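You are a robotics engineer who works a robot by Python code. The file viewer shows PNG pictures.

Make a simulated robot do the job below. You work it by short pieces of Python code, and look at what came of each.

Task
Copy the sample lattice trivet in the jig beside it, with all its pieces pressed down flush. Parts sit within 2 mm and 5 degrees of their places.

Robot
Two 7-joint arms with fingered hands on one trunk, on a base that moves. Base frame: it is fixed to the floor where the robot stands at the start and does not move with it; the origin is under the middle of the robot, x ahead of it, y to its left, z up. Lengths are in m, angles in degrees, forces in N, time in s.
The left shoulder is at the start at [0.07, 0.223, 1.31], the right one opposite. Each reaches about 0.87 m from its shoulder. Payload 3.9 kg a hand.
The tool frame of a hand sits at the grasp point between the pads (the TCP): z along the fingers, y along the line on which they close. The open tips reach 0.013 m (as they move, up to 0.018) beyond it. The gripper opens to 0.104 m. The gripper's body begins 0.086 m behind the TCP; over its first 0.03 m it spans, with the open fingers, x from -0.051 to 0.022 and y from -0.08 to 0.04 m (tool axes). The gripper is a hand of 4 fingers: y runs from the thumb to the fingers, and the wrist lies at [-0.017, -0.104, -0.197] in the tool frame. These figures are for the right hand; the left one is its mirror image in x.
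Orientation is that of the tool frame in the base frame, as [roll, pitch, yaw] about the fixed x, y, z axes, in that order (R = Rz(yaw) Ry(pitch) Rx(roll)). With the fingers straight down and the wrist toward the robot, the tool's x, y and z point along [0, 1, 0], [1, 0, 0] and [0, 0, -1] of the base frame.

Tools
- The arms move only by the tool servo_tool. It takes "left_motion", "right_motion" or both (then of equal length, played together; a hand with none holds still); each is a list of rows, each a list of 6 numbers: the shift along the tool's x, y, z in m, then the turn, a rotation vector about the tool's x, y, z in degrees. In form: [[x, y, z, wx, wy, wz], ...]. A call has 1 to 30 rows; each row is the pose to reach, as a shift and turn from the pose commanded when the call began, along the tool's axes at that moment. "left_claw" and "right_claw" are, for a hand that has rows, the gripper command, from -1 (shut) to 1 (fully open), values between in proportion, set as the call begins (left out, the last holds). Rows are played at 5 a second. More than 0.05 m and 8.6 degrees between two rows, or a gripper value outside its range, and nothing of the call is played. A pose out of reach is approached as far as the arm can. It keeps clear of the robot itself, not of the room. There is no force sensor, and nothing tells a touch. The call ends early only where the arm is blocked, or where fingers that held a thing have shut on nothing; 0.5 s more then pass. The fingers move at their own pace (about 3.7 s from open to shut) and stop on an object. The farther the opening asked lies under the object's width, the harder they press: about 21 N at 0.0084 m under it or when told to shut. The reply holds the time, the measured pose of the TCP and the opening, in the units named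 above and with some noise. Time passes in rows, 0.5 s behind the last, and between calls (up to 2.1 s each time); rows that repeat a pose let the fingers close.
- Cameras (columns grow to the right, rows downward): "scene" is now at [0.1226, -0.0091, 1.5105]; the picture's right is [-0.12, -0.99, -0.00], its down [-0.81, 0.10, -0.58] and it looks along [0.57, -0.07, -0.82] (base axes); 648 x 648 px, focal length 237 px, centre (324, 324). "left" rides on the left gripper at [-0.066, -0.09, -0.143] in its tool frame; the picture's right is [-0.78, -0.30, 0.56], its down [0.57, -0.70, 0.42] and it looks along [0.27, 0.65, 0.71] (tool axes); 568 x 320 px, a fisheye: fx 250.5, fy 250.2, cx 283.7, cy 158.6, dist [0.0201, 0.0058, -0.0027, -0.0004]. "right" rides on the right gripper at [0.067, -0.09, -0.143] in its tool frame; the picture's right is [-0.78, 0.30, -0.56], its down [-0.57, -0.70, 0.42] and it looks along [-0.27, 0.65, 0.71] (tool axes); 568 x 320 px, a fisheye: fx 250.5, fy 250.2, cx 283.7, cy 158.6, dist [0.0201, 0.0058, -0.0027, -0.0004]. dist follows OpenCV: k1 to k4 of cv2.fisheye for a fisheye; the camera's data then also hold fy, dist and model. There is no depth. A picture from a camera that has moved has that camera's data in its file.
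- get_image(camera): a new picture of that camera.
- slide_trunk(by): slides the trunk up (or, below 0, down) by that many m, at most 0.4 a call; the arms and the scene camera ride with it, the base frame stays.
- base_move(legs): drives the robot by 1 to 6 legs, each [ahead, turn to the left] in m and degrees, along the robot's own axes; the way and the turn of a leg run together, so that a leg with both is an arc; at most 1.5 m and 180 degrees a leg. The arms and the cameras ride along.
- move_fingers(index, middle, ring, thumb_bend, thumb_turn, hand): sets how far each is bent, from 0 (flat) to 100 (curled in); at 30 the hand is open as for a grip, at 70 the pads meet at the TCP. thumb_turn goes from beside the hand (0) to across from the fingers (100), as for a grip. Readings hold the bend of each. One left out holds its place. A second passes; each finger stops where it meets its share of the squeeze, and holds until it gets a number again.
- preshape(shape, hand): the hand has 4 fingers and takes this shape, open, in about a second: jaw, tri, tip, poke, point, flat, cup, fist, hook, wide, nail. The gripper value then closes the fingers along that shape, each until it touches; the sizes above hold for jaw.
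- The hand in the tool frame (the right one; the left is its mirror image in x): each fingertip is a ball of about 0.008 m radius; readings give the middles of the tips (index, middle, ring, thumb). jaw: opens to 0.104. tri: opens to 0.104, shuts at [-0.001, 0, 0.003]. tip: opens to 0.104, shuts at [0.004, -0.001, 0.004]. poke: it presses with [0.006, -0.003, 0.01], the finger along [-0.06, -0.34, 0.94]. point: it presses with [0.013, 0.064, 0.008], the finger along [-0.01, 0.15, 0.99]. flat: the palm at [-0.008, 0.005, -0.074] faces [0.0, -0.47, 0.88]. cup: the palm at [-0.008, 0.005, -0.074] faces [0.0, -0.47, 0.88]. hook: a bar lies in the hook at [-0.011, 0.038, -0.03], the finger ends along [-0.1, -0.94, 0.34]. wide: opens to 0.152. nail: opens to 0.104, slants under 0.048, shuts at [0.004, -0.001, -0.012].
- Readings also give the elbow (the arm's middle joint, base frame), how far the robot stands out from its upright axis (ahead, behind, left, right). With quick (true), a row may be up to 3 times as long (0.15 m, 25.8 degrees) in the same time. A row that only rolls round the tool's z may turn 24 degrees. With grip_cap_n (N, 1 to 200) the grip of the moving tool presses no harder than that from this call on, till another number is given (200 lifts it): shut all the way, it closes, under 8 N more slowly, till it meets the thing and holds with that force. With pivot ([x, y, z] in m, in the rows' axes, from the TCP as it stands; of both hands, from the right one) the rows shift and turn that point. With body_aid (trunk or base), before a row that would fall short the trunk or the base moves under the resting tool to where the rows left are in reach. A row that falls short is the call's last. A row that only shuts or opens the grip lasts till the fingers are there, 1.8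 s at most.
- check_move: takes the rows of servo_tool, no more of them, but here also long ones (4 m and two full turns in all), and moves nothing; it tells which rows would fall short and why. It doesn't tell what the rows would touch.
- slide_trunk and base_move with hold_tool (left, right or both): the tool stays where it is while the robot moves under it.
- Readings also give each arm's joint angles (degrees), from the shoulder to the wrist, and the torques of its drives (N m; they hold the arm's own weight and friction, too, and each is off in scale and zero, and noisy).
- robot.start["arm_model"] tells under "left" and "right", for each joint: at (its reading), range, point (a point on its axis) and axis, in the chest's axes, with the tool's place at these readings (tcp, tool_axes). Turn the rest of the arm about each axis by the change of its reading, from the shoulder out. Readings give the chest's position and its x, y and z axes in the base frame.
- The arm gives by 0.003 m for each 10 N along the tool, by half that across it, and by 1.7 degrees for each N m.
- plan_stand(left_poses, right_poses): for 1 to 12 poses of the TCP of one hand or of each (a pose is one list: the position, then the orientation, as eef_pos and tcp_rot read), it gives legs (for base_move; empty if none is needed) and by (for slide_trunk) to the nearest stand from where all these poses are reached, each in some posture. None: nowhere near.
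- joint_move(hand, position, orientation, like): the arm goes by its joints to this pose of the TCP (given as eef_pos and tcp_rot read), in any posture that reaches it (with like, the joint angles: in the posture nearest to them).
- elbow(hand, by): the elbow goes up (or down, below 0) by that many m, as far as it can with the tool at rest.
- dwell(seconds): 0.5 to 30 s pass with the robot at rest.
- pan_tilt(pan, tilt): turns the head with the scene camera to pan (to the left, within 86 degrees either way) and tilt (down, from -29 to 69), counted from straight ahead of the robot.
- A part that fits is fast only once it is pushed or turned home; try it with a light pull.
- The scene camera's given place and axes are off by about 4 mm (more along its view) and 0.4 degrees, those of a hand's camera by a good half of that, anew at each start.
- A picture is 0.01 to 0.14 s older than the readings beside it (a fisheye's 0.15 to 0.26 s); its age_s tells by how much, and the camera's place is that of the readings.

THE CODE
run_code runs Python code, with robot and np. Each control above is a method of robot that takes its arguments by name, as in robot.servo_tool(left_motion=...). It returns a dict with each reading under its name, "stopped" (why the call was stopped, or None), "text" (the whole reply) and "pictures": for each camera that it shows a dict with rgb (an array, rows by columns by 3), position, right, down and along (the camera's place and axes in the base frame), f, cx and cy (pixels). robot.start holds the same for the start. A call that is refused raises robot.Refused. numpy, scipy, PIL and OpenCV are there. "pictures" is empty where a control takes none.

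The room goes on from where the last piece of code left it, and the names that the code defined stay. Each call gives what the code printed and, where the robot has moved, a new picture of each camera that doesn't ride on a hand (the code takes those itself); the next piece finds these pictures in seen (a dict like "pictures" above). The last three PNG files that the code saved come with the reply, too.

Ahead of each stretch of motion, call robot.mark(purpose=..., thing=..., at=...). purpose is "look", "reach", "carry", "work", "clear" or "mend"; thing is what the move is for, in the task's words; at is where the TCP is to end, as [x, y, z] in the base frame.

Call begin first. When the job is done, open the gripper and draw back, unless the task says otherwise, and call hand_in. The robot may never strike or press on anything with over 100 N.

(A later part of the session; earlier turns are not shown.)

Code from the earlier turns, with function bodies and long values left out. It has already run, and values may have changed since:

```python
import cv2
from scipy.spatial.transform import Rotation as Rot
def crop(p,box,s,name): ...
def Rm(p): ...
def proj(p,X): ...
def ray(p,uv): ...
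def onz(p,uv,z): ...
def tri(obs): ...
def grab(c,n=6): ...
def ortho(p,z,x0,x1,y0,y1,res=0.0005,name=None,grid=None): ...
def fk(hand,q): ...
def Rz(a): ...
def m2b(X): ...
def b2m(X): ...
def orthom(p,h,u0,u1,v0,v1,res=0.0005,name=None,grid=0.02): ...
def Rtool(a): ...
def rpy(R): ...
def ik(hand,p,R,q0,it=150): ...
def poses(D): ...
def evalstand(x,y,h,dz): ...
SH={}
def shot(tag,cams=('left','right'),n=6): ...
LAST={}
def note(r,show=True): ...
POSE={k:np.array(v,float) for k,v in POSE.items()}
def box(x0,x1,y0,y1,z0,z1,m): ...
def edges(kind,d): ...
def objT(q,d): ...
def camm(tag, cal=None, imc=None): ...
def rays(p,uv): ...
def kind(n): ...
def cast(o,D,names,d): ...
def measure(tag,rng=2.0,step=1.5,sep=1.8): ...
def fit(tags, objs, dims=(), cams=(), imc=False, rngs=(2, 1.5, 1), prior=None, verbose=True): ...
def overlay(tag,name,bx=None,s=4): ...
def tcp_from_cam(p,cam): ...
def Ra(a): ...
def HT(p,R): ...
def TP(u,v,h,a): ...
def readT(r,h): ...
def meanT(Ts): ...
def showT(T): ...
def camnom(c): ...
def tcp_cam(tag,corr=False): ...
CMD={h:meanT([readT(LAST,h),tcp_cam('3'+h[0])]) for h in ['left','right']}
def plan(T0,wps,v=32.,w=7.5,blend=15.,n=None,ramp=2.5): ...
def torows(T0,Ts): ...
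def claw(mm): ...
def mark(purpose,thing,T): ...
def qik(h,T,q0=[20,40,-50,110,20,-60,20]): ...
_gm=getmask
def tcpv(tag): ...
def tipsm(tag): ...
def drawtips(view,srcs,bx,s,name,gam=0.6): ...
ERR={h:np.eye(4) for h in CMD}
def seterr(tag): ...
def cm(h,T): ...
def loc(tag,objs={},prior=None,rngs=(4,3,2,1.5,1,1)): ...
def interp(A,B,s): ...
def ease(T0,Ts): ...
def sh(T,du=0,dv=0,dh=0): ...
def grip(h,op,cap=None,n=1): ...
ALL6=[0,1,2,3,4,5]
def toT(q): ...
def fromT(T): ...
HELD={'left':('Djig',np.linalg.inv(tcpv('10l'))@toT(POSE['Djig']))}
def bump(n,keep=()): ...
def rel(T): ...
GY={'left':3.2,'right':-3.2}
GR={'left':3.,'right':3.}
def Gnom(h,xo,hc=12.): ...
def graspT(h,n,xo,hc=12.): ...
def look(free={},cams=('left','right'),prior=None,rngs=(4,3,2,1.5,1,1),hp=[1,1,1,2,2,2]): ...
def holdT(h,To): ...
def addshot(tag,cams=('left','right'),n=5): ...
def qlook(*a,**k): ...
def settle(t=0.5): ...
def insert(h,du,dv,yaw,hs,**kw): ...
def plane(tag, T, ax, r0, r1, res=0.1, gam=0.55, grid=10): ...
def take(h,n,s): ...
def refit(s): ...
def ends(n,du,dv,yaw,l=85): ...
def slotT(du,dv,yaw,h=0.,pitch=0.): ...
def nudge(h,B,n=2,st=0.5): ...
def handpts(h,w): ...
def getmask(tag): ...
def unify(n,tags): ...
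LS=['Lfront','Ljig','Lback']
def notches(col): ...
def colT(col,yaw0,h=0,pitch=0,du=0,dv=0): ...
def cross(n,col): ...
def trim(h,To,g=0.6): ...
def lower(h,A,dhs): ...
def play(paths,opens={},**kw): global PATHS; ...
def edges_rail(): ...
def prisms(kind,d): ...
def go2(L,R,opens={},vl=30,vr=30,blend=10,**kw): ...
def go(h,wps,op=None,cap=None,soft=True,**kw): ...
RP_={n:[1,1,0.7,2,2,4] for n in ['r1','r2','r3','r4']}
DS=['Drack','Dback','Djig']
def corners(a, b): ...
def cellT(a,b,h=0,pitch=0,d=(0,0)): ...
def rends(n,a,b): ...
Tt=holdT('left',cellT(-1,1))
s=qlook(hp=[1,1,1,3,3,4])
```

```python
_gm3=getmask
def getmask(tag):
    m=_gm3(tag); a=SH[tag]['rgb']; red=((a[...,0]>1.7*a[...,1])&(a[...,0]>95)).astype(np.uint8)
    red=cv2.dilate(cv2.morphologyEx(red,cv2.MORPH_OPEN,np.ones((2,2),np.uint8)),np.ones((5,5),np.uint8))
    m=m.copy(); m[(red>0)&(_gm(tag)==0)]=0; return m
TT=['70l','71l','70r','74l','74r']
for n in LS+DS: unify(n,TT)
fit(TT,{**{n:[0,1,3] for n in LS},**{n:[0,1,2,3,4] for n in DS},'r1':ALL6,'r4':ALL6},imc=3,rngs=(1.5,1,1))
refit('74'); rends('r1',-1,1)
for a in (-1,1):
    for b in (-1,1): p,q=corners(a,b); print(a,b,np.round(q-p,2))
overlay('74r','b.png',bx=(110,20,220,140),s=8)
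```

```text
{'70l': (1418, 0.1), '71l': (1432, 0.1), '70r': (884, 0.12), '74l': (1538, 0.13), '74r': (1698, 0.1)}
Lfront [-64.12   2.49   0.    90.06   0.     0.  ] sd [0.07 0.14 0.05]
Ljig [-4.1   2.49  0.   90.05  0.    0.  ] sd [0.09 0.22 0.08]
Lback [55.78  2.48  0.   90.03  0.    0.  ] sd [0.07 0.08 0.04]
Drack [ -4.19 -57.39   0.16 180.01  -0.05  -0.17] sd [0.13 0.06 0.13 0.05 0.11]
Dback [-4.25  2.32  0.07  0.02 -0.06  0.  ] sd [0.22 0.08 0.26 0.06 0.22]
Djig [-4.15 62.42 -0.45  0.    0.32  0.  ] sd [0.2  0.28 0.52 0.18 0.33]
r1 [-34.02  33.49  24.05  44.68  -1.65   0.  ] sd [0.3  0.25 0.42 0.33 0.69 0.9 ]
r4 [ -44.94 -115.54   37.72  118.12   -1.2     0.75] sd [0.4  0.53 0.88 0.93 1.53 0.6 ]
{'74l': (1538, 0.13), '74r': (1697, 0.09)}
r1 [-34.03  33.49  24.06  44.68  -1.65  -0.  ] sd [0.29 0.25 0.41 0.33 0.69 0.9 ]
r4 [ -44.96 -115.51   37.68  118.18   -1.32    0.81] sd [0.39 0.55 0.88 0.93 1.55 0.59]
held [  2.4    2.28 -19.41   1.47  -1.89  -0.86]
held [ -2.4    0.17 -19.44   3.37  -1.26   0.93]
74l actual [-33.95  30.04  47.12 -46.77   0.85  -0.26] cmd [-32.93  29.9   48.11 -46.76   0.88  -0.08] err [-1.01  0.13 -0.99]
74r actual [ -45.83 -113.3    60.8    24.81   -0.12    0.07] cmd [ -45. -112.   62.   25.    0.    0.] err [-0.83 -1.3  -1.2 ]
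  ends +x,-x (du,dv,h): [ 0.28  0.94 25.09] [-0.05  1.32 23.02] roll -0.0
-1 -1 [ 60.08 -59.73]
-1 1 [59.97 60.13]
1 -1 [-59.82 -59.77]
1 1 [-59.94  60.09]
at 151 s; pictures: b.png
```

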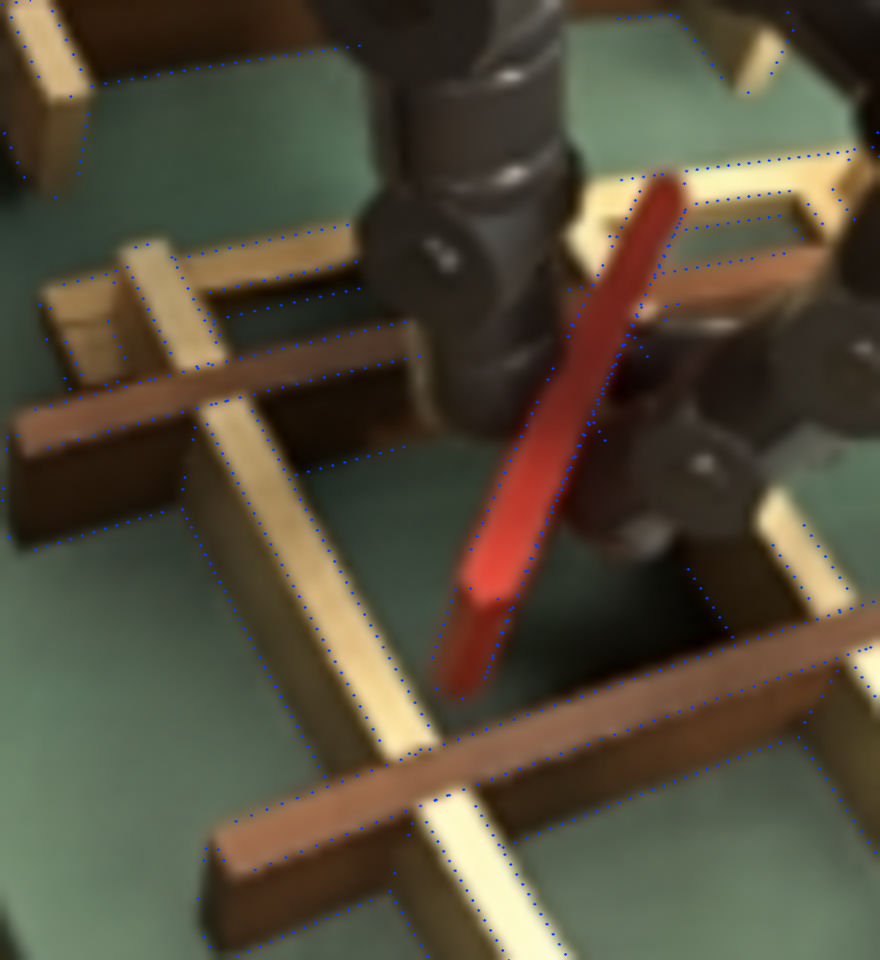

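```python
for n in DS: POSE[n][[2,4,5]]=0
def cellA(a,b,h,pitch,al):
    C=cellT(a,b); return cellT(a,b,h,pitch,C[:2,0]*al)
def rends(n,a,b):
    X=np.linalg.inv(cellT(a,b))@toT(POSE[n]); print('  ends +x,-x (along,across,h):',*[np.round((X@[l,0,0,1])[:3]-[l,0,0],2) for l in (36,-36)],'roll',round(POSE[n][5],2))
HPR=[1,1,1,3,3,4]
play({'left':[holdT('left',cellA(-1,1,*x)) for x in [(23.3,-2.8,0.7),(22,-4,0.7),(20.3,-4,0.7),(18.8,-4,0.6),(18.1,-4,0.2)]]}); settle()
s=qlook(hp=HPR); rends('r1',-1,1)
```

```text
t 152.0 rows 5 stopped None
left cmd [-33.44  28.35  42.04 -46.32   0.94   2.27] read [-34.95  27.75  39.6  -46.46   1.1    2.3 ] w 0.0015 q [61.8, 37.4, -94.7, 117.3, 19.5, -65.3, 81.8]
EXTRA {"left joints allow a turn about the tool's z of": [50.0, -100.0]}
75 t 152.5 
   left tcp [-34.2   27.53  40.91 -46.43   0.99   2.18] err [-0.76 -0.82 -1.13] w 0.0022 
       r1 [-33.57  31.68  18.02  43.54  -3.88   0.98] rel [  2.58   2.24 -19.36   0.03  -1.7   -0.01] 
   right tcp [ -45.7  -113.22   60.87   24.8    -0.11    0.08] err [-0.7  -1.22 -1.13] w 0.004 
       r4 [ -44.99 -115.63   37.96  117.71   -0.86    1.01] rel [ -2.51   0.4  -19.23   2.91  -0.78   1.13] 
  ends +x,-x (along,across,h): [-0.17 -1.85 20.46] [ 0.02  0.08 15.59] roll 0.98
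at 153 s; pictures: scene
```

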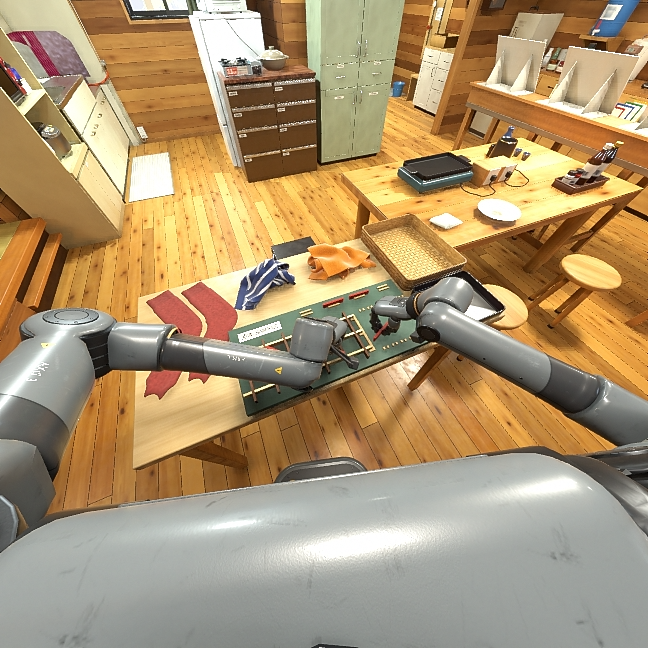

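```python
nudge('left',holdT('left',cellA(-1,1,17.2,-3.2,-0.2)),2)
s=qlook(hp=HPR); rends('r1',-1,1)
```

```text
t 153.1 rows 2 stopped None
left cmd [-34.11  29.27  41.29 -44.85  -0.04   1.59] read [-36.1   29.86  41.2  -45.1    0.     1.7 ] w 0.0022 q [60.7, 37.8, -94.7, 117.8, 17.2, -65.8, 83.7]
EXTRA {"left joints allow a turn about the tool's z of": [60.0, -100.0]}
76 t 153.6 
   left tcp [-34.51  29.27  40.7  -45.08  -0.08   1.74] err [-0.39 -0.   -0.6 ] w 0.0022 
       r1 [-33.93  33.08  17.65  44.84  -3.1    0.15] rel [  2.52   2.32 -19.45  -0.09  -1.36   0.23] 
   right tcp [ -45.68 -113.29   60.84   24.8    -0.1     0.08] err [-0.68 -1.29 -1.16] w 0.004 
       r4 [ -44.94 -115.83   37.96  116.71   -0.2     1.44] rel [ -2.64   0.43 -19.19   1.91  -0.12   1.55] 
  ends +x,-x (along,across,h): [ 0.61  0.21 19.6 ] [ 0.71  0.51 15.71] roll 0.15
at 154 s; pictures: scene
```

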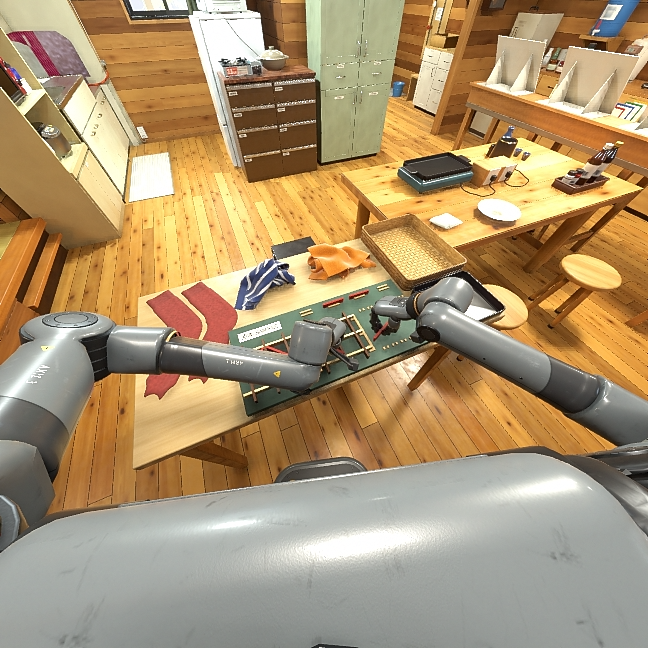

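```python
C=CMD['left']
play({'left':[sh(C,-0.35,-0.7,-0.3),sh(C,-0.4,-0.8,-1.2),sh(C,-0.4,-0.8,-2.6),sh(C,-0.35,-0.75,-4.2)]}); settle()
s=qlook(hp=HPR); rends('r1',-1,1)
```

```text
t 154.9 rows 4 stopped None
left cmd [-34.46  28.52  37.09 -44.85  -0.04   1.59] read [-34.98  28.7   37.7  -45.1   -0.1    1.8 ] w 0.0022 q [60.4, 37.3, -94.9, 117.1, 16.7, -65.6, 83.7]
EXTRA {"left joints allow a turn about the tool's z of": [60.0, -100.0]}
77 t 155.4 
   left tcp [-34.61  28.26  36.98 -45.08  -0.07   1.7 ] err [-0.15 -0.26 -0.12] w 0.0012 
       r1 [-34.17  32.07  14.41  44.99  -0.33   0.37] rel [  2.44   2.4  -18.97   0.07   1.37   0.45] 
   right tcp [ -45.44 -113.14   60.79   24.81   -0.08    0.11] err [-0.44 -1.14 -1.21] w 0.004 
       r4 [ -44.72 -115.68   38.02  116.79   -0.22    1.39] rel [ -2.64   0.44 -19.1    1.98  -0.12   1.47] 
  ends +x,-x (along,across,h): [-0.23 -0.24 14.62] [-0.23 -0.13 14.2 ] roll 0.37
at 155 s; pictures: scene
```

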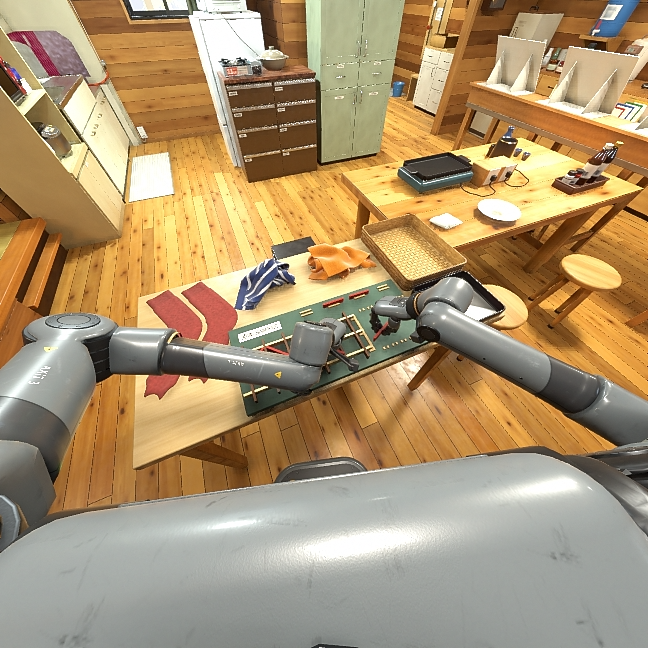

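```python
mark('work','red diagonal, pushed into the near left cell',sh(CMD['left'],0,0,-9))
C=CMD['left']
play({'left':[sh(C,0,0.1,-1.5),sh(C,0,0.25,-4.2),sh(C,0,0.3,-7),sh(C,0,0.3,-8.7)]}); settle()
s=qlook(hp=HPR); rends('r1',-1,1)
crop(255*(SH[s+'r']['rgb']/255)**0.6,(110,20,220,140),8,'b.png')
```

```text
t 156.6 rows 4 stopped None
left cmd [-34.46  28.82  28.39 -44.85  -0.04   1.59] read [-35.85  28.22  29.2  -45.1    0.     1.8 ] w 0.0006 q [59.6, 36.8, -95.3, 116.0, 15.8, -65.0, 83.9]
EXTRA {"left joints allow a turn about the tool's z of": [60.0, -70.0]}
78 t 157.1 
   left tcp [-34.64  28.37  29.1  -45.11  -0.05   1.72] err [-0.17 -0.45  0.7 ] w 0.0007 
       r1 [-34.    32.21   6.56  44.97   0.07  -0.31] rel [  2.6    2.29 -18.94   0.08   1.78  -0.26] 
   right tcp [ -45.43 -113.07   60.77   24.81   -0.08    0.13] err [-0.43 -1.07 -1.23] w 0.004 
       r4 [ -44.77 -115.63   38.09  116.77   -0.22    1.45] rel [ -2.64   0.51 -18.99   1.96  -0.09   1.54] 
  ends +x,-x (along,across,h): [-0.   -0.27  6.52] [-0.   -0.14  6.61] roll -0.31
at 157 s; pictures: scene, b.png
```

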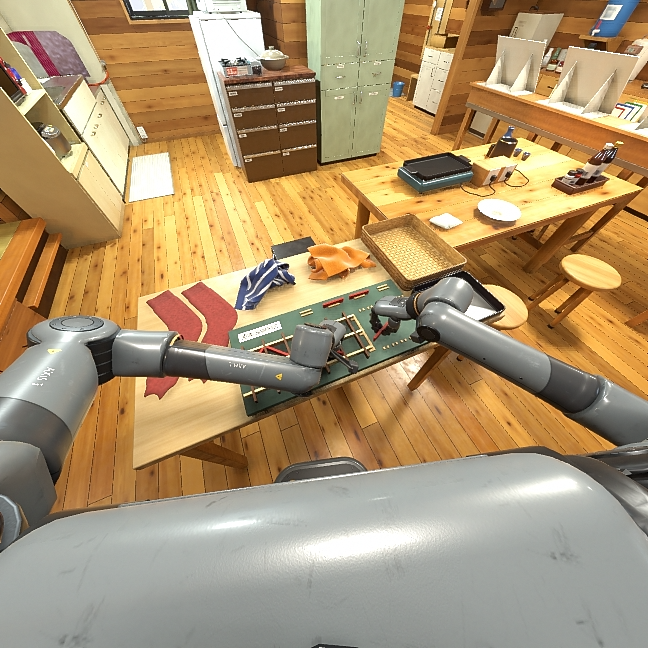

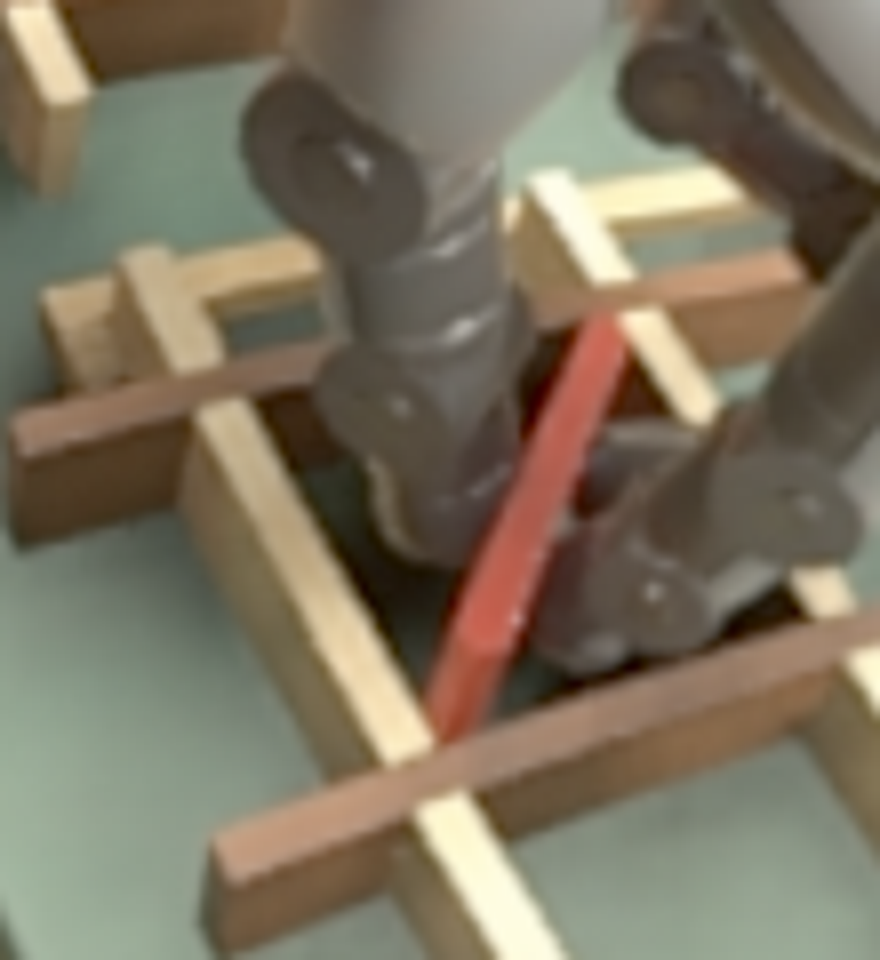

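```python
mark('clear','red diagonal in the near left cell',sh(CMD['left'],0,0,16))
r=play({'left':[sh(CMD['left'],0,0,1.0)]},{'left':13}); print(r['left_fingertips'])
HELD.pop('left')
go('left',[sh(CMD['left'],0,0,16)],v=12,soft=False); 
s=qlook({'r1':ALL6},hp=HPR,rngs=(4,4,3,2,1.5,1)); rends('r1',-1,1)
overlay(s+'r','b.png',bx=(110,20,220,140),s=8)
```

```text
t 157.7 rows 1 stopped None
left cmd [-34.46  28.82  29.39 -44.85  -0.04   1.59] read [-36.8   28.19  28.   -45.1    0.1    1.8 ] w 0.0028 q [59.6, 36.9, -95.3, 116.2, 15.7, -65.1, 83.9]
EXTRA {"left joints allow a turn about the tool's z of": [60.0, -70.0]}
[[-0.0072, 0.0087, 0.0035], [0.011, 0.009, 0.0025], [0.0295, -0.0053, -0.0612], [0.0007, -0.0131, 0.0035]]
t 158.6 rows 3 stopped None
left cmd [-34.46  28.82  45.39 -44.85  -0.04   1.59] read [-35.26  28.47  43.6  -45.11  -0.2    1.6 ] w 0.0113 q [60.6, 37.7, -93.9, 118.1, 17.6, -66.4, 83.1]
EXTRA {"left joints allow a turn about the tool's z of": [60.0, -100.0]}
79 t 158.6 
   left tcp [-35.01  28.27  40.19 -45.09  -0.14   1.74] err [-0.55 -0.55 -5.2 ] w 0.0113 
   right tcp [ -45.77 -113.29   60.7    24.8    -0.15    0.08] err [-0.77 -1.29 -1.3 ] w 0.004 
       r4 [ -45.09 -115.84   38.02  116.75   -0.15    1.35] rel [ -2.63   0.5  -19.     1.95  -0.07   1.5 ] 
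   r1 [-34.57  32.77   0.24  44.9   -0.1   -0.1 ] 
  ends +x,-x (along,across,h): [-0.02  0.48  0.3 ] [-0.02  0.71  0.17] roll -0.1
at 159 s; pictures: scene, b.png
```

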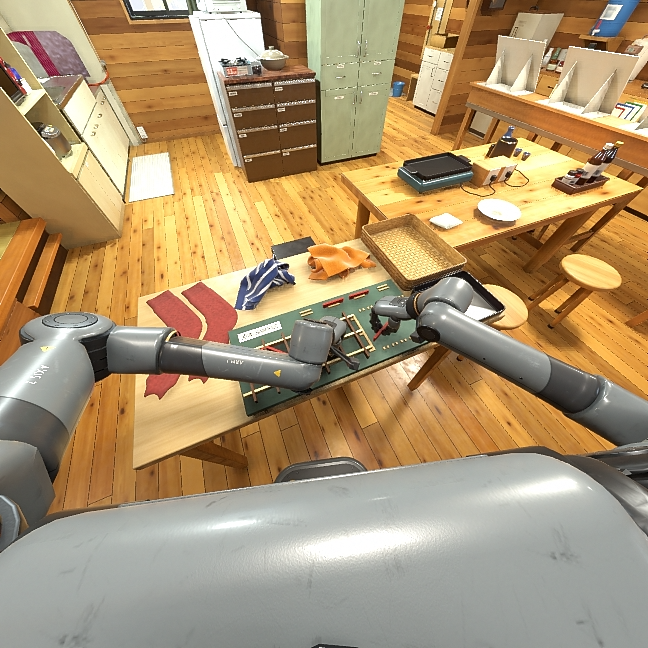

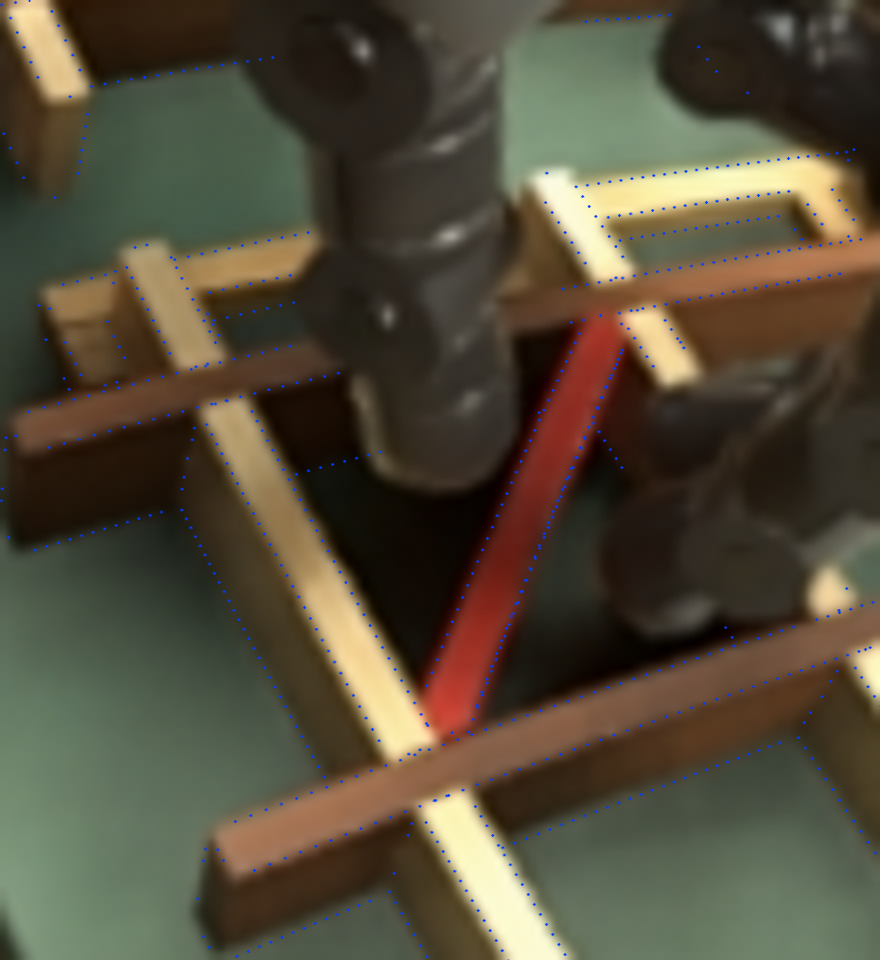

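```python
POSE['r1'][[2,4,5]]=0
Tt=holdT('right',cellA(-1,-1,0,3,0)); print(showT(Tt))
mark('carry','red diagonal into the near right cell',Tt)
go2([sh(CMD['left'],2,15,12),TP(-25,130,60,-35)],[sh(Tt,0,-4,36),sh(Tt,0,0,25)],vl=[20,30],vr=[24,10]); settle()
s=qlook({'r1':ALL6,**{n:[0,1,3] for n in LS+DS}},prior={n:[.4,.4,.3,.2,.1,.7] for n in LS+DS},hp=HPR); rends('r4',-1,-1)
overlay(s+'l','a.png',s=3.6);overlay(s+'r','b.png',s=3.6)
```

```text
[-35.82 -23.64  23.82  43.52  -1.44  -3.05]
t 160.4 rows 7 stopped None
left cmd [-25. 130.  60. -35.   0.   0.] read [-26.64 128.74  59.   -35.5   -0.1   -0.1 ] w 0.0113 q [54.0, 57.0, -93.3, 133.0, 11.4, -67.4, 89.1]
right cmd [-35.82 -23.64  48.82  43.52  -1.44  -3.05] read [-34.2  -22.03  48.    43.6   -1.7   -3.5 ] w 0.004 q [11.0, 55.8, -39.5, 127.9, 48.2, -53.4, -5.5]
EXTRA {"left joints allow a turn about the tool's z of": [80.0, -90.0], "right joints allow a turn about the tool's z of": [80.0, -210.0]}
80 t 160.9 
   left tcp [-25.56 130.06  59.38 -35.34  -0.1   -0.14] err [-0.56  0.06 -0.62] w 0.0113 
   right tcp [-35.05 -23.75  46.69  43.31  -1.7   -3.32] err [ 0.77 -0.11 -2.13] w 0.004 
       r4 [-32.85 -26.34  24.66 135.09   2.97  -0.85] rel [ -2.33   0.72 -18.51   1.86  -0.4    0.74] 
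   r1 [-34.26  32.48  -0.19  45.17  -0.09  -0.45] 
   Lfront [-64.04   2.32   0.    89.99   0.     0.  ] 
   Ljig [-4.02  2.42  0.   90.    0.    0.  ] 
   Lback [55.92  2.36  0.   90.05  0.    0.  ] 
   Drack [ -4.05 -57.59   0.   180.07   0.     0.  ] 
   Dback [-4.04  2.2   0.    0.07  0.    0.  ] 
   Djig [-4.1  62.63  0.    0.16  0.    0.  ] 
  ends +x,-x (along,across,h): [ 0.09 -1.85 22.79] [ 0.19 -1.79 26.52] roll -0.85
at 161 s; pictures: scene, a.png, b.png
```

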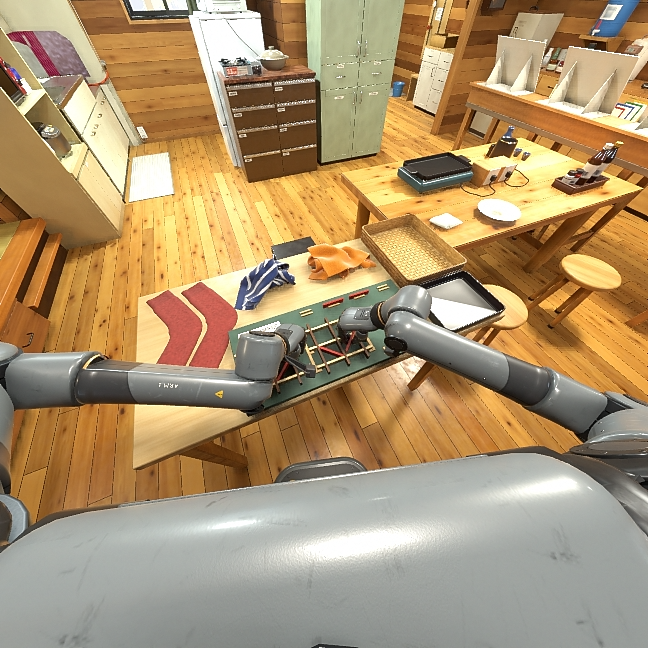

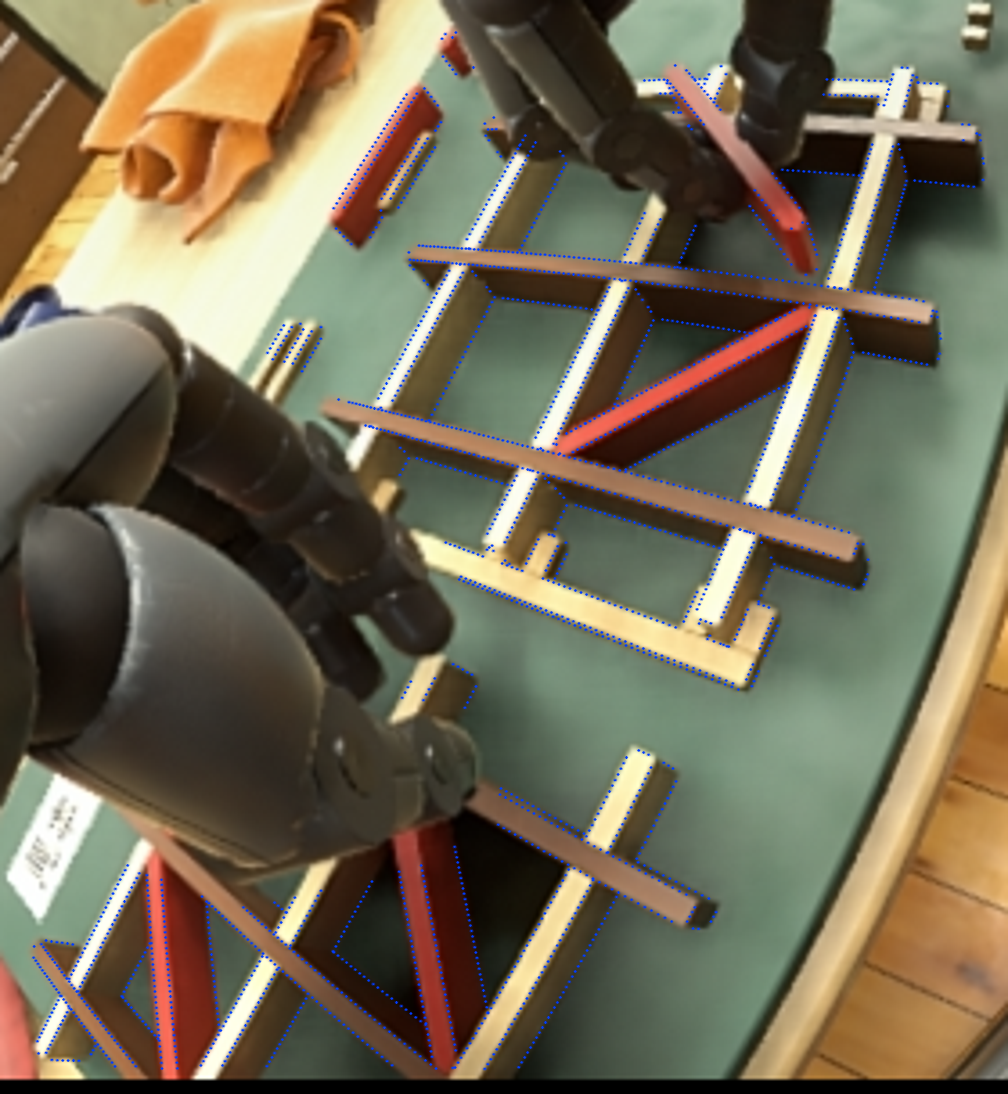

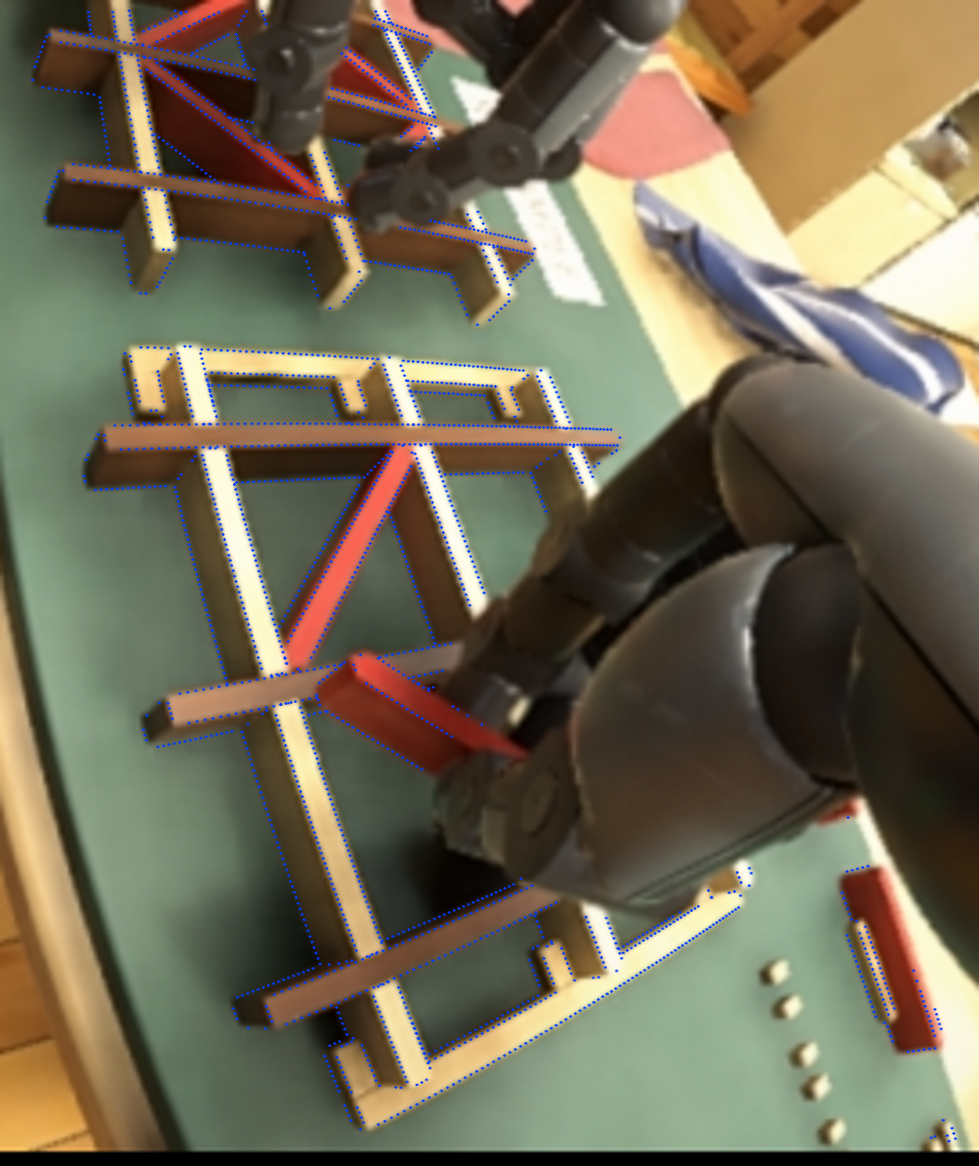

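```python
POSE['r1'][[2,4,5]]=0
nudge('right',holdT('right',cellA(-1,-1,21,3.2,-0.6)),3)
s=qlook(hp=HPR); rends('r4',-1,-1)
```

```text
t 161.7 rows 3 stopped None
right cmd [-36.43 -25.21  45.14  43.54  -0.59  -3.31] read [-34.73 -23.86  43.5   43.37  -1.2   -3.5 ] w 0.004 q [10.9, 55.6, -39.8, 127.6, 47.6, -53.6, -5.4]
EXTRA {"right joints allow a turn about the tool's z of": [80.0, -210.0]}
81 t 162.2 
   left tcp [-25.52 129.89  59.49 -35.34  -0.09  -0.14] err [-0.52 -0.11 -0.51] w 0.0113 
   right tcp [-35.97 -24.65  42.82  43.34  -1.29  -3.51] err [ 0.47  0.55 -2.33] w 0.004 
       r4 [-33.89 -27.5   20.95 135.21   3.2   -0.09] rel [ -2.37   0.85 -18.36   1.93  -0.35   1.08] 
  ends +x,-x (along,across,h): [ 0.01 -0.22 18.94] [ 0.12 -0.3  22.96] roll -0.09
at 162 s; pictures: scene
```

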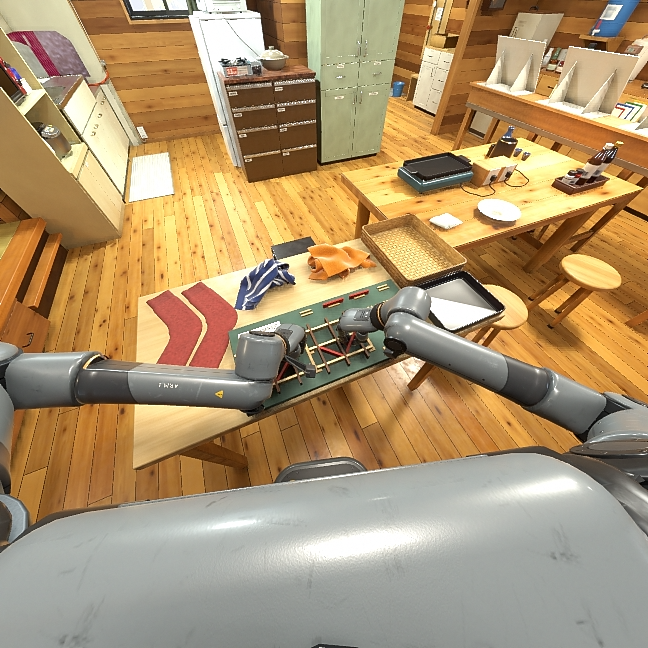

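```python
def shc(T,a,b,al,ac,dh): C=cellT(a,b); d=C[:3,0]*al+C[:3,1]*ac; return sh(T,d[0],d[1],dh)
C=CMD['right']
play({'right':[shc(C,-1,-1,*x) for x in [(-0.35,0.15,-0.8),(-0.35,0.2,-2.2),(-0.1,0.2,-3.6)]]}); settle()
s=qlook(hp=HPR); rends('r4',-1,-1)
```

```text
t 163.1 rows 3 stopped None
right cmd [-36.5  -25.42  41.54  43.54  -0.59  -3.31] read [-35.59 -23.92  40.    43.37  -1.2   -3.5 ] w 0.004 q [10.8, 55.6, -40.0, 127.2, 47.6, -53.1, -5.7]
EXTRA {"right joints allow a turn about the tool's z of": [80.0, -210.0]}
82 t 163.6 
   left tcp [-25.49 129.91  59.49 -35.34  -0.09  -0.14] err [-0.49 -0.09 -0.51] w 0.0113 
   right tcp [-36.02 -25.83  39.5   43.34  -1.27  -3.49] err [ 0.48 -0.41 -2.05] w 0.004 
       r4 [-34.03 -28.71  17.72 135.15   3.33   0.14] rel [ -2.36   0.93 -18.26   1.88  -0.2    1.3 ] 
  ends +x,-x (along,across,h): [-0.76  0.7  15.62] [-0.63  0.69 19.81] roll 0.14
at 164 s; pictures: scene
```

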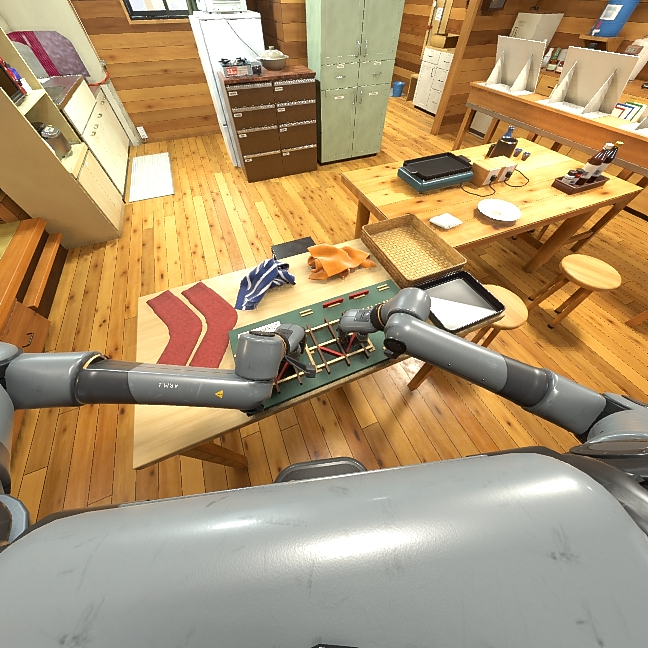

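```python
C=CMD['right']
play({'right':[shc(C,-1,-1,*x) for x in [(0.7,-0.5,-0.3),(0.85,-0.6,-1.2),(0.85,-0.6,-2.6),(0.75,-0.6,-4.2)]]}); settle()
s=qlook(hp=HPR); rends('r4',-1,-1)
```

```text
t 164.6 rows 4 stopped None
right cmd [-36.61 -24.47  37.34  43.54  -0.59  -3.31] read [-35.79 -22.82  35.7   43.37  -1.2   -3.5 ] w 0.004 q [10.5, 55.2, -40.4, 126.8, 47.0, -52.8, -5.8]
EXTRA {"right joints allow a turn about the tool's z of": [80.0, -210.0]}
83 t 165.1 
   left tcp [-25.41 129.86  59.54 -35.28  -0.02  -0.19] err [-0.41 -0.14 -0.46] w 0.0113 
   right tcp [-36.35 -24.6   35.38  43.4   -1.17  -3.41] err [ 0.26 -0.13 -1.97] w 0.004 
       r4 [-34.49 -27.49  13.62 135.11   3.14   0.1 ] rel [ -2.3    1.   -18.23   1.77  -0.31   1.17] 
  ends +x,-x (along,across,h): [ 0.44  0.13 11.65] [ 0.55  0.17 15.59] roll 0.1
at 165 s; pictures: scene
```

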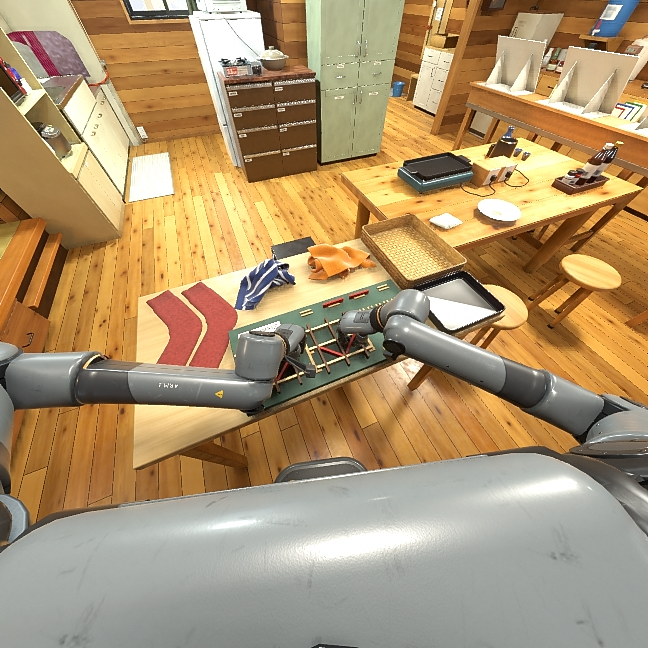

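```python
B=holdT('right',cellA(-1,-1,7.0,0.5,0))
mark('work','red diagonal, pushed into the near right cell',B)
nudge('right',B,4)
s=qlook(hp=HPR); rends('r4',-1,-1)
assert POSE['r4'][2]<9
mark('clear','red diagonal in the near right cell',sh(CMD['right'],0,0,24))
grip('right',14); HELD.pop('right'); bump('r4'); POSE['r4'][[2,4,5]]=0
GY['right']=-3.; GR['right']=1.5
TR_=graspT('right','r3',-2,15.0); TR_=HT(TR_[:3,3],Rz(90-POSE['r3'][3])@TR_[:3,:3]); print(showT(TR_))
mark('reach','third red diagonal',TR_)
go('right',[sh(CMD['right'],0,0,25),cm('right',sh(TR_,0,0,32)),cm('right',sh(TR_,0,0,17))],v=[14,30,12],blend=10); settle()
s=qlook({'r4':ALL6,'r3':[0,1,3]}); rends('r4',-1,-1)
overlay(s+'l','a.png',s=3.6)
```

```text
t 166.1 rows 4 stopped None
right cmd [-35.59 -25.32  30.86  43.52  -0.61  -0.67] read [-34.54 -23.91  27.8   43.31  -0.7   -1.1 ] w 0.0041 q [11.8, 54.8, -40.6, 124.7, 50.7, -53.0, -6.9]
EXTRA {"right joints allow a turn about the tool's z of": [90.0, -200.0]}
84 t 166.6 
   left tcp [-25.61 129.81  59.73 -35.32  -0.01  -0.18] err [-0.61 -0.19 -0.27] w 0.0113 
   right tcp [-35.23 -25.04  28.35  43.34  -0.85  -0.95] err [ 0.36  0.28 -2.51] w 0.0041 
       r4 [-33.84 -27.49   6.6  134.94   1.11   0.19] rel [ -2.43   0.95 -18.1    1.62   0.13   1.02] 
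  ends +x,-x (along,across,h): [ 0.03 -0.42  5.91] [ 0.04 -0.18  7.29] roll 0.19
t 167.8 rows 1 stopped None
right cmd [-35.59 -25.32  30.86  43.52  -0.61  -0.67] read [-34.51 -23.82  28.2   43.31  -0.7   -1.1 ] w 0.0147 q [11.8, 54.8, -40.6, 124.8, 50.7, -53.0, -6.9]
EXTRA {"right joints allow a turn about the tool's z of": [90.0, -200.0]}
[65.0, 66.0, 97.0, 64.0, 100.0] [  8.3  15.2   4.4 -11.2  14.1   2.9  -0.3 -16.2   3.1]
[ 131.64 -139.78   22.19    3.     -1.62   -0.08]
t 170.9 rows 13 stopped None
right cmd [ 131.28 -140.07   41.69    3.19   -1.25   -0.02] read [ 131.24 -141.12   42.7     3.1    -1.5    -0.1 ] w 0.0158 q [27.8, 38.6, -35.9, 92.8, 33.9, -56.5, 21.8]
EXTRA {"right joints allow a turn about the tool's z of": [140.0, -90.0]}
85 t 171.4 
   left tcp [-25.47 129.79  59.72 -35.31   0.01  -0.18] err [-0.47 -0.21 -0.28] w 0.0113 
   right tcp [ 131.71 -139.74   40.06    2.98   -1.64    0.05] err [ 0.44  0.33 -1.63] w 0.0158 
   r4 [-34.6  -27.51  -0.53 134.79  -0.61  -0.31] 
   r3 [ 131.09 -142.28    0.     88.83    0.     -0.12] 
  ends +x,-x (along,across,h): [ 0.56  0.03 -0.15] [ 0.56  0.46 -0.92] roll -0.31
at 171 s; pictures: scene, a.png
```

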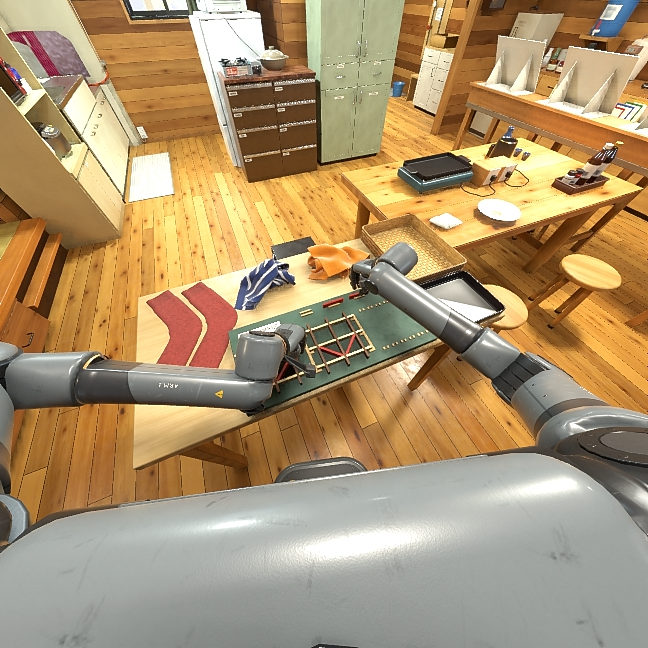

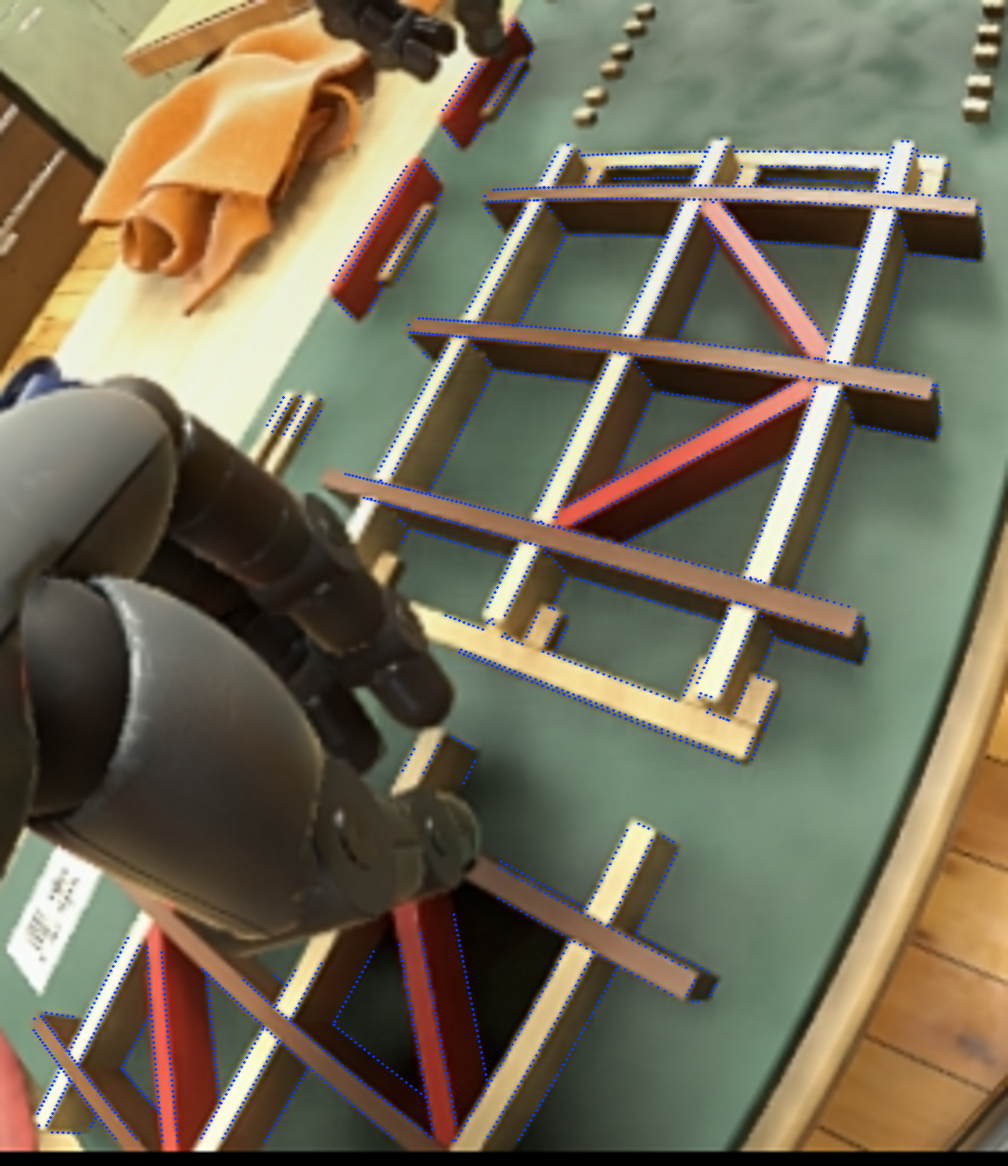

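```python
POSE['r4']=fromT(cellT(-1,-1))
TR_=sh(graspT('right','r3',-2,15.4),0.5)
go('right',[cm('right',TR_)],v=9)
grip('right',0,cap=4.5)
s=qlook({'r3':ALL6},prior=RP_); take('right','r3',s)
mark('carry','third red diagonal into the far left cell',holdT('right',cellT(1,1)))
play({'right':[sh(CMD['right'],0,0,d) for d in [1,2.3,3.7,4.7]]})
s=qlook(hp=HPR); print(LAST['right_fingertips'])
```

```text
t 172.4 rows 5 stopped None
right cmd [ 131.36 -140.59   24.21    2.04   -1.24   -0.17] read [ 133.81 -140.51   24.3     2.     -1.5     0.  ] w 0.0158 q [27.2, 37.3, -36.7, 90.6, 32.1, -54.6, 22.4]
EXTRA {"right joints allow a turn about the tool's z of": [130.0, -90.0]}
t 173.9 rows 1 stopped None
right cmd [ 131.36 -140.59   24.21    2.04   -1.24   -0.17] read [ 133.81 -140.51   24.7     2.     -1.5     0.  ] w 0.0031 q [27.1, 37.4, -36.6, 90.6, 32.1, -54.6, 22.4]
EXTRA {"right joints allow a turn about the tool's z of": [130.0, -90.0]}
[70.0, 70.0, 98.0, 68.0, 100.0] [  7.3   8.3   3.9 -10.9   8.4   3.3  -0.1 -11.    3.1]
86 t 173.9 
   left tcp [-25.64 129.76  59.8  -35.3    0.01  -0.17] err [-0.64 -0.24 -0.2 ] w 0.0113 
   right tcp [ 131.66 -139.9    23.59    2.08   -1.58    0.07] err [ 0.3   0.69 -0.62] w 0.0031 
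   r3 [ 131.21 -142.86   -0.07   91.05    0.51    1.31] 
held [ -2.96   1.11 -19.96  -1.02   0.61   2.89]
t 175.1 rows 4 stopped None
right cmd [ 131.36 -140.59   28.91    2.04   -1.24   -0.17] read [ 133.14 -139.59   28.3     2.1    -1.5     0.1 ] w 0.003 q [27.2, 37.6, -36.4, 91.2, 32.2, -55.2, 22.5]
EXTRA {"right joints allow a turn about the tool's z of": [130.0, -90.0]}
87 t 175.1 
   left tcp [-25.52 129.75  59.72 -35.3    0.01  -0.18] err [-0.52 -0.25 -0.28] w 0.0113 
   right tcp [ 131.91 -138.83   27.23    2.09   -1.57    0.06] err [ 0.55  1.76 -1.69] w 0.003 
       r3 [ 131.4  -142.19    3.65   91.91    1.68    1.63] rel [ -3.36   1.18 -19.87  -0.13   1.75   3.2 ] 
[[0.0073, 0.0083, 0.0039], [-0.0109, 0.0084, 0.0033], [-0.0303, -0.0057, -0.0619], [-0.0001, -0.011, 0.0031]]
at 175 s; pictures: scene
```

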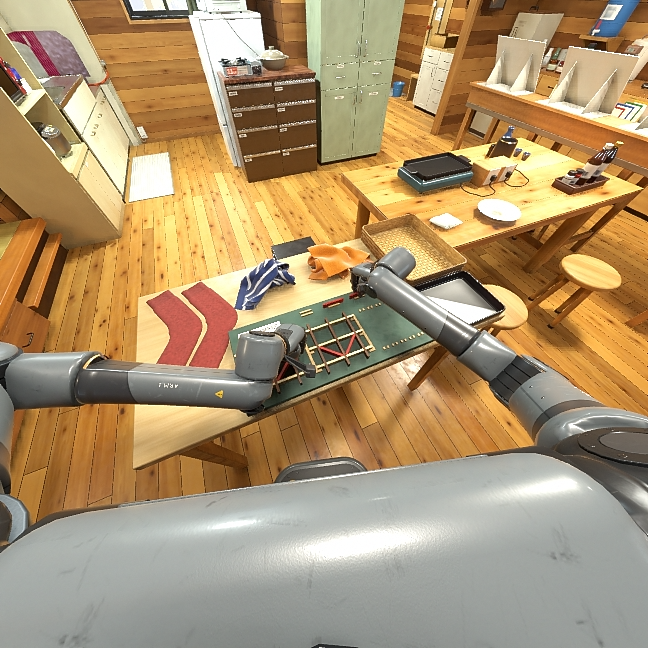

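```python
ERR['right']=HT([0.6,0,-2.1],Rot.from_euler('xyz',[-0.2,-0.3,-0.2],degrees=True).as_matrix())
Tt=holdT('right',cellA(1,1,0,3,-0.5)); print(showT(Tt))
go('right',[sh(CMD['right'],0,0,32),sh(Tt,0,0,37),sh(Tt,0,0,24.5)],v=[11,28,10],blend=10); settle()
s=qlook({n:[0,1,3] for n in LS+DS},prior={n:[.4,.4,.3,.2,.1,.7] for n in LS+DS},hp=HPR); rends('r3',1,1)
overlay(s+'l','a.png',bx=(190,20,390,200),s=5);overlay(s+'r','b.png',s=3.6)
```

```text
[23.06 34.83 25.6  45.28 -3.12 -0.91]
t 178.4 rows 15 stopped None
right cmd [23.06 34.83 50.1  45.28 -3.12 -0.91] read [24.88 34.74 49.4  45.06 -3.   -1.2 ] w 0.003 q [22.8, 43.7, -45.7, 117.4, 48.0, -56.4, -3.7]
EXTRA {"right joints allow a turn about the tool's z of": [60.0, -190.0]}
88 t 178.9 
   left tcp [-25.51 129.83  59.62 -35.3   -0.04  -0.18] err [-0.51 -0.17 -0.38] w 0.0113 
   right tcp [23.55 34.64 48.72 44.96 -3.14 -1.03] err [ 0.49 -0.19 -1.38] w 0.003 
       r3 [ 26.17  31.79  25.14 134.64   3.3   -0.  ] rel [ -3.51   1.25 -19.93  -0.14   2.28   3.15] 
   Lfront [-63.91   2.81   0.    90.06   0.     0.  ] 
   Ljig [-3.9   2.67  0.   90.04  0.    0.  ] 
   Lback [56.04  2.4   0.   90.09  0.    0.  ] 
   Drack [ -3.98 -57.68   0.   179.91   0.     0.  ] 
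   Dback [-4.02  2.51  0.   -0.04  0.    0.  ] 
   Djig [-4.14 62.71  0.   -0.07  0.    0.  ] 
  ends +x,-x (along,across,h): [-0.71  0.33 23.07] [-0.59  0.63 27.21] roll -0.0
at 179 s; pictures: scene, a.png, b.png
```

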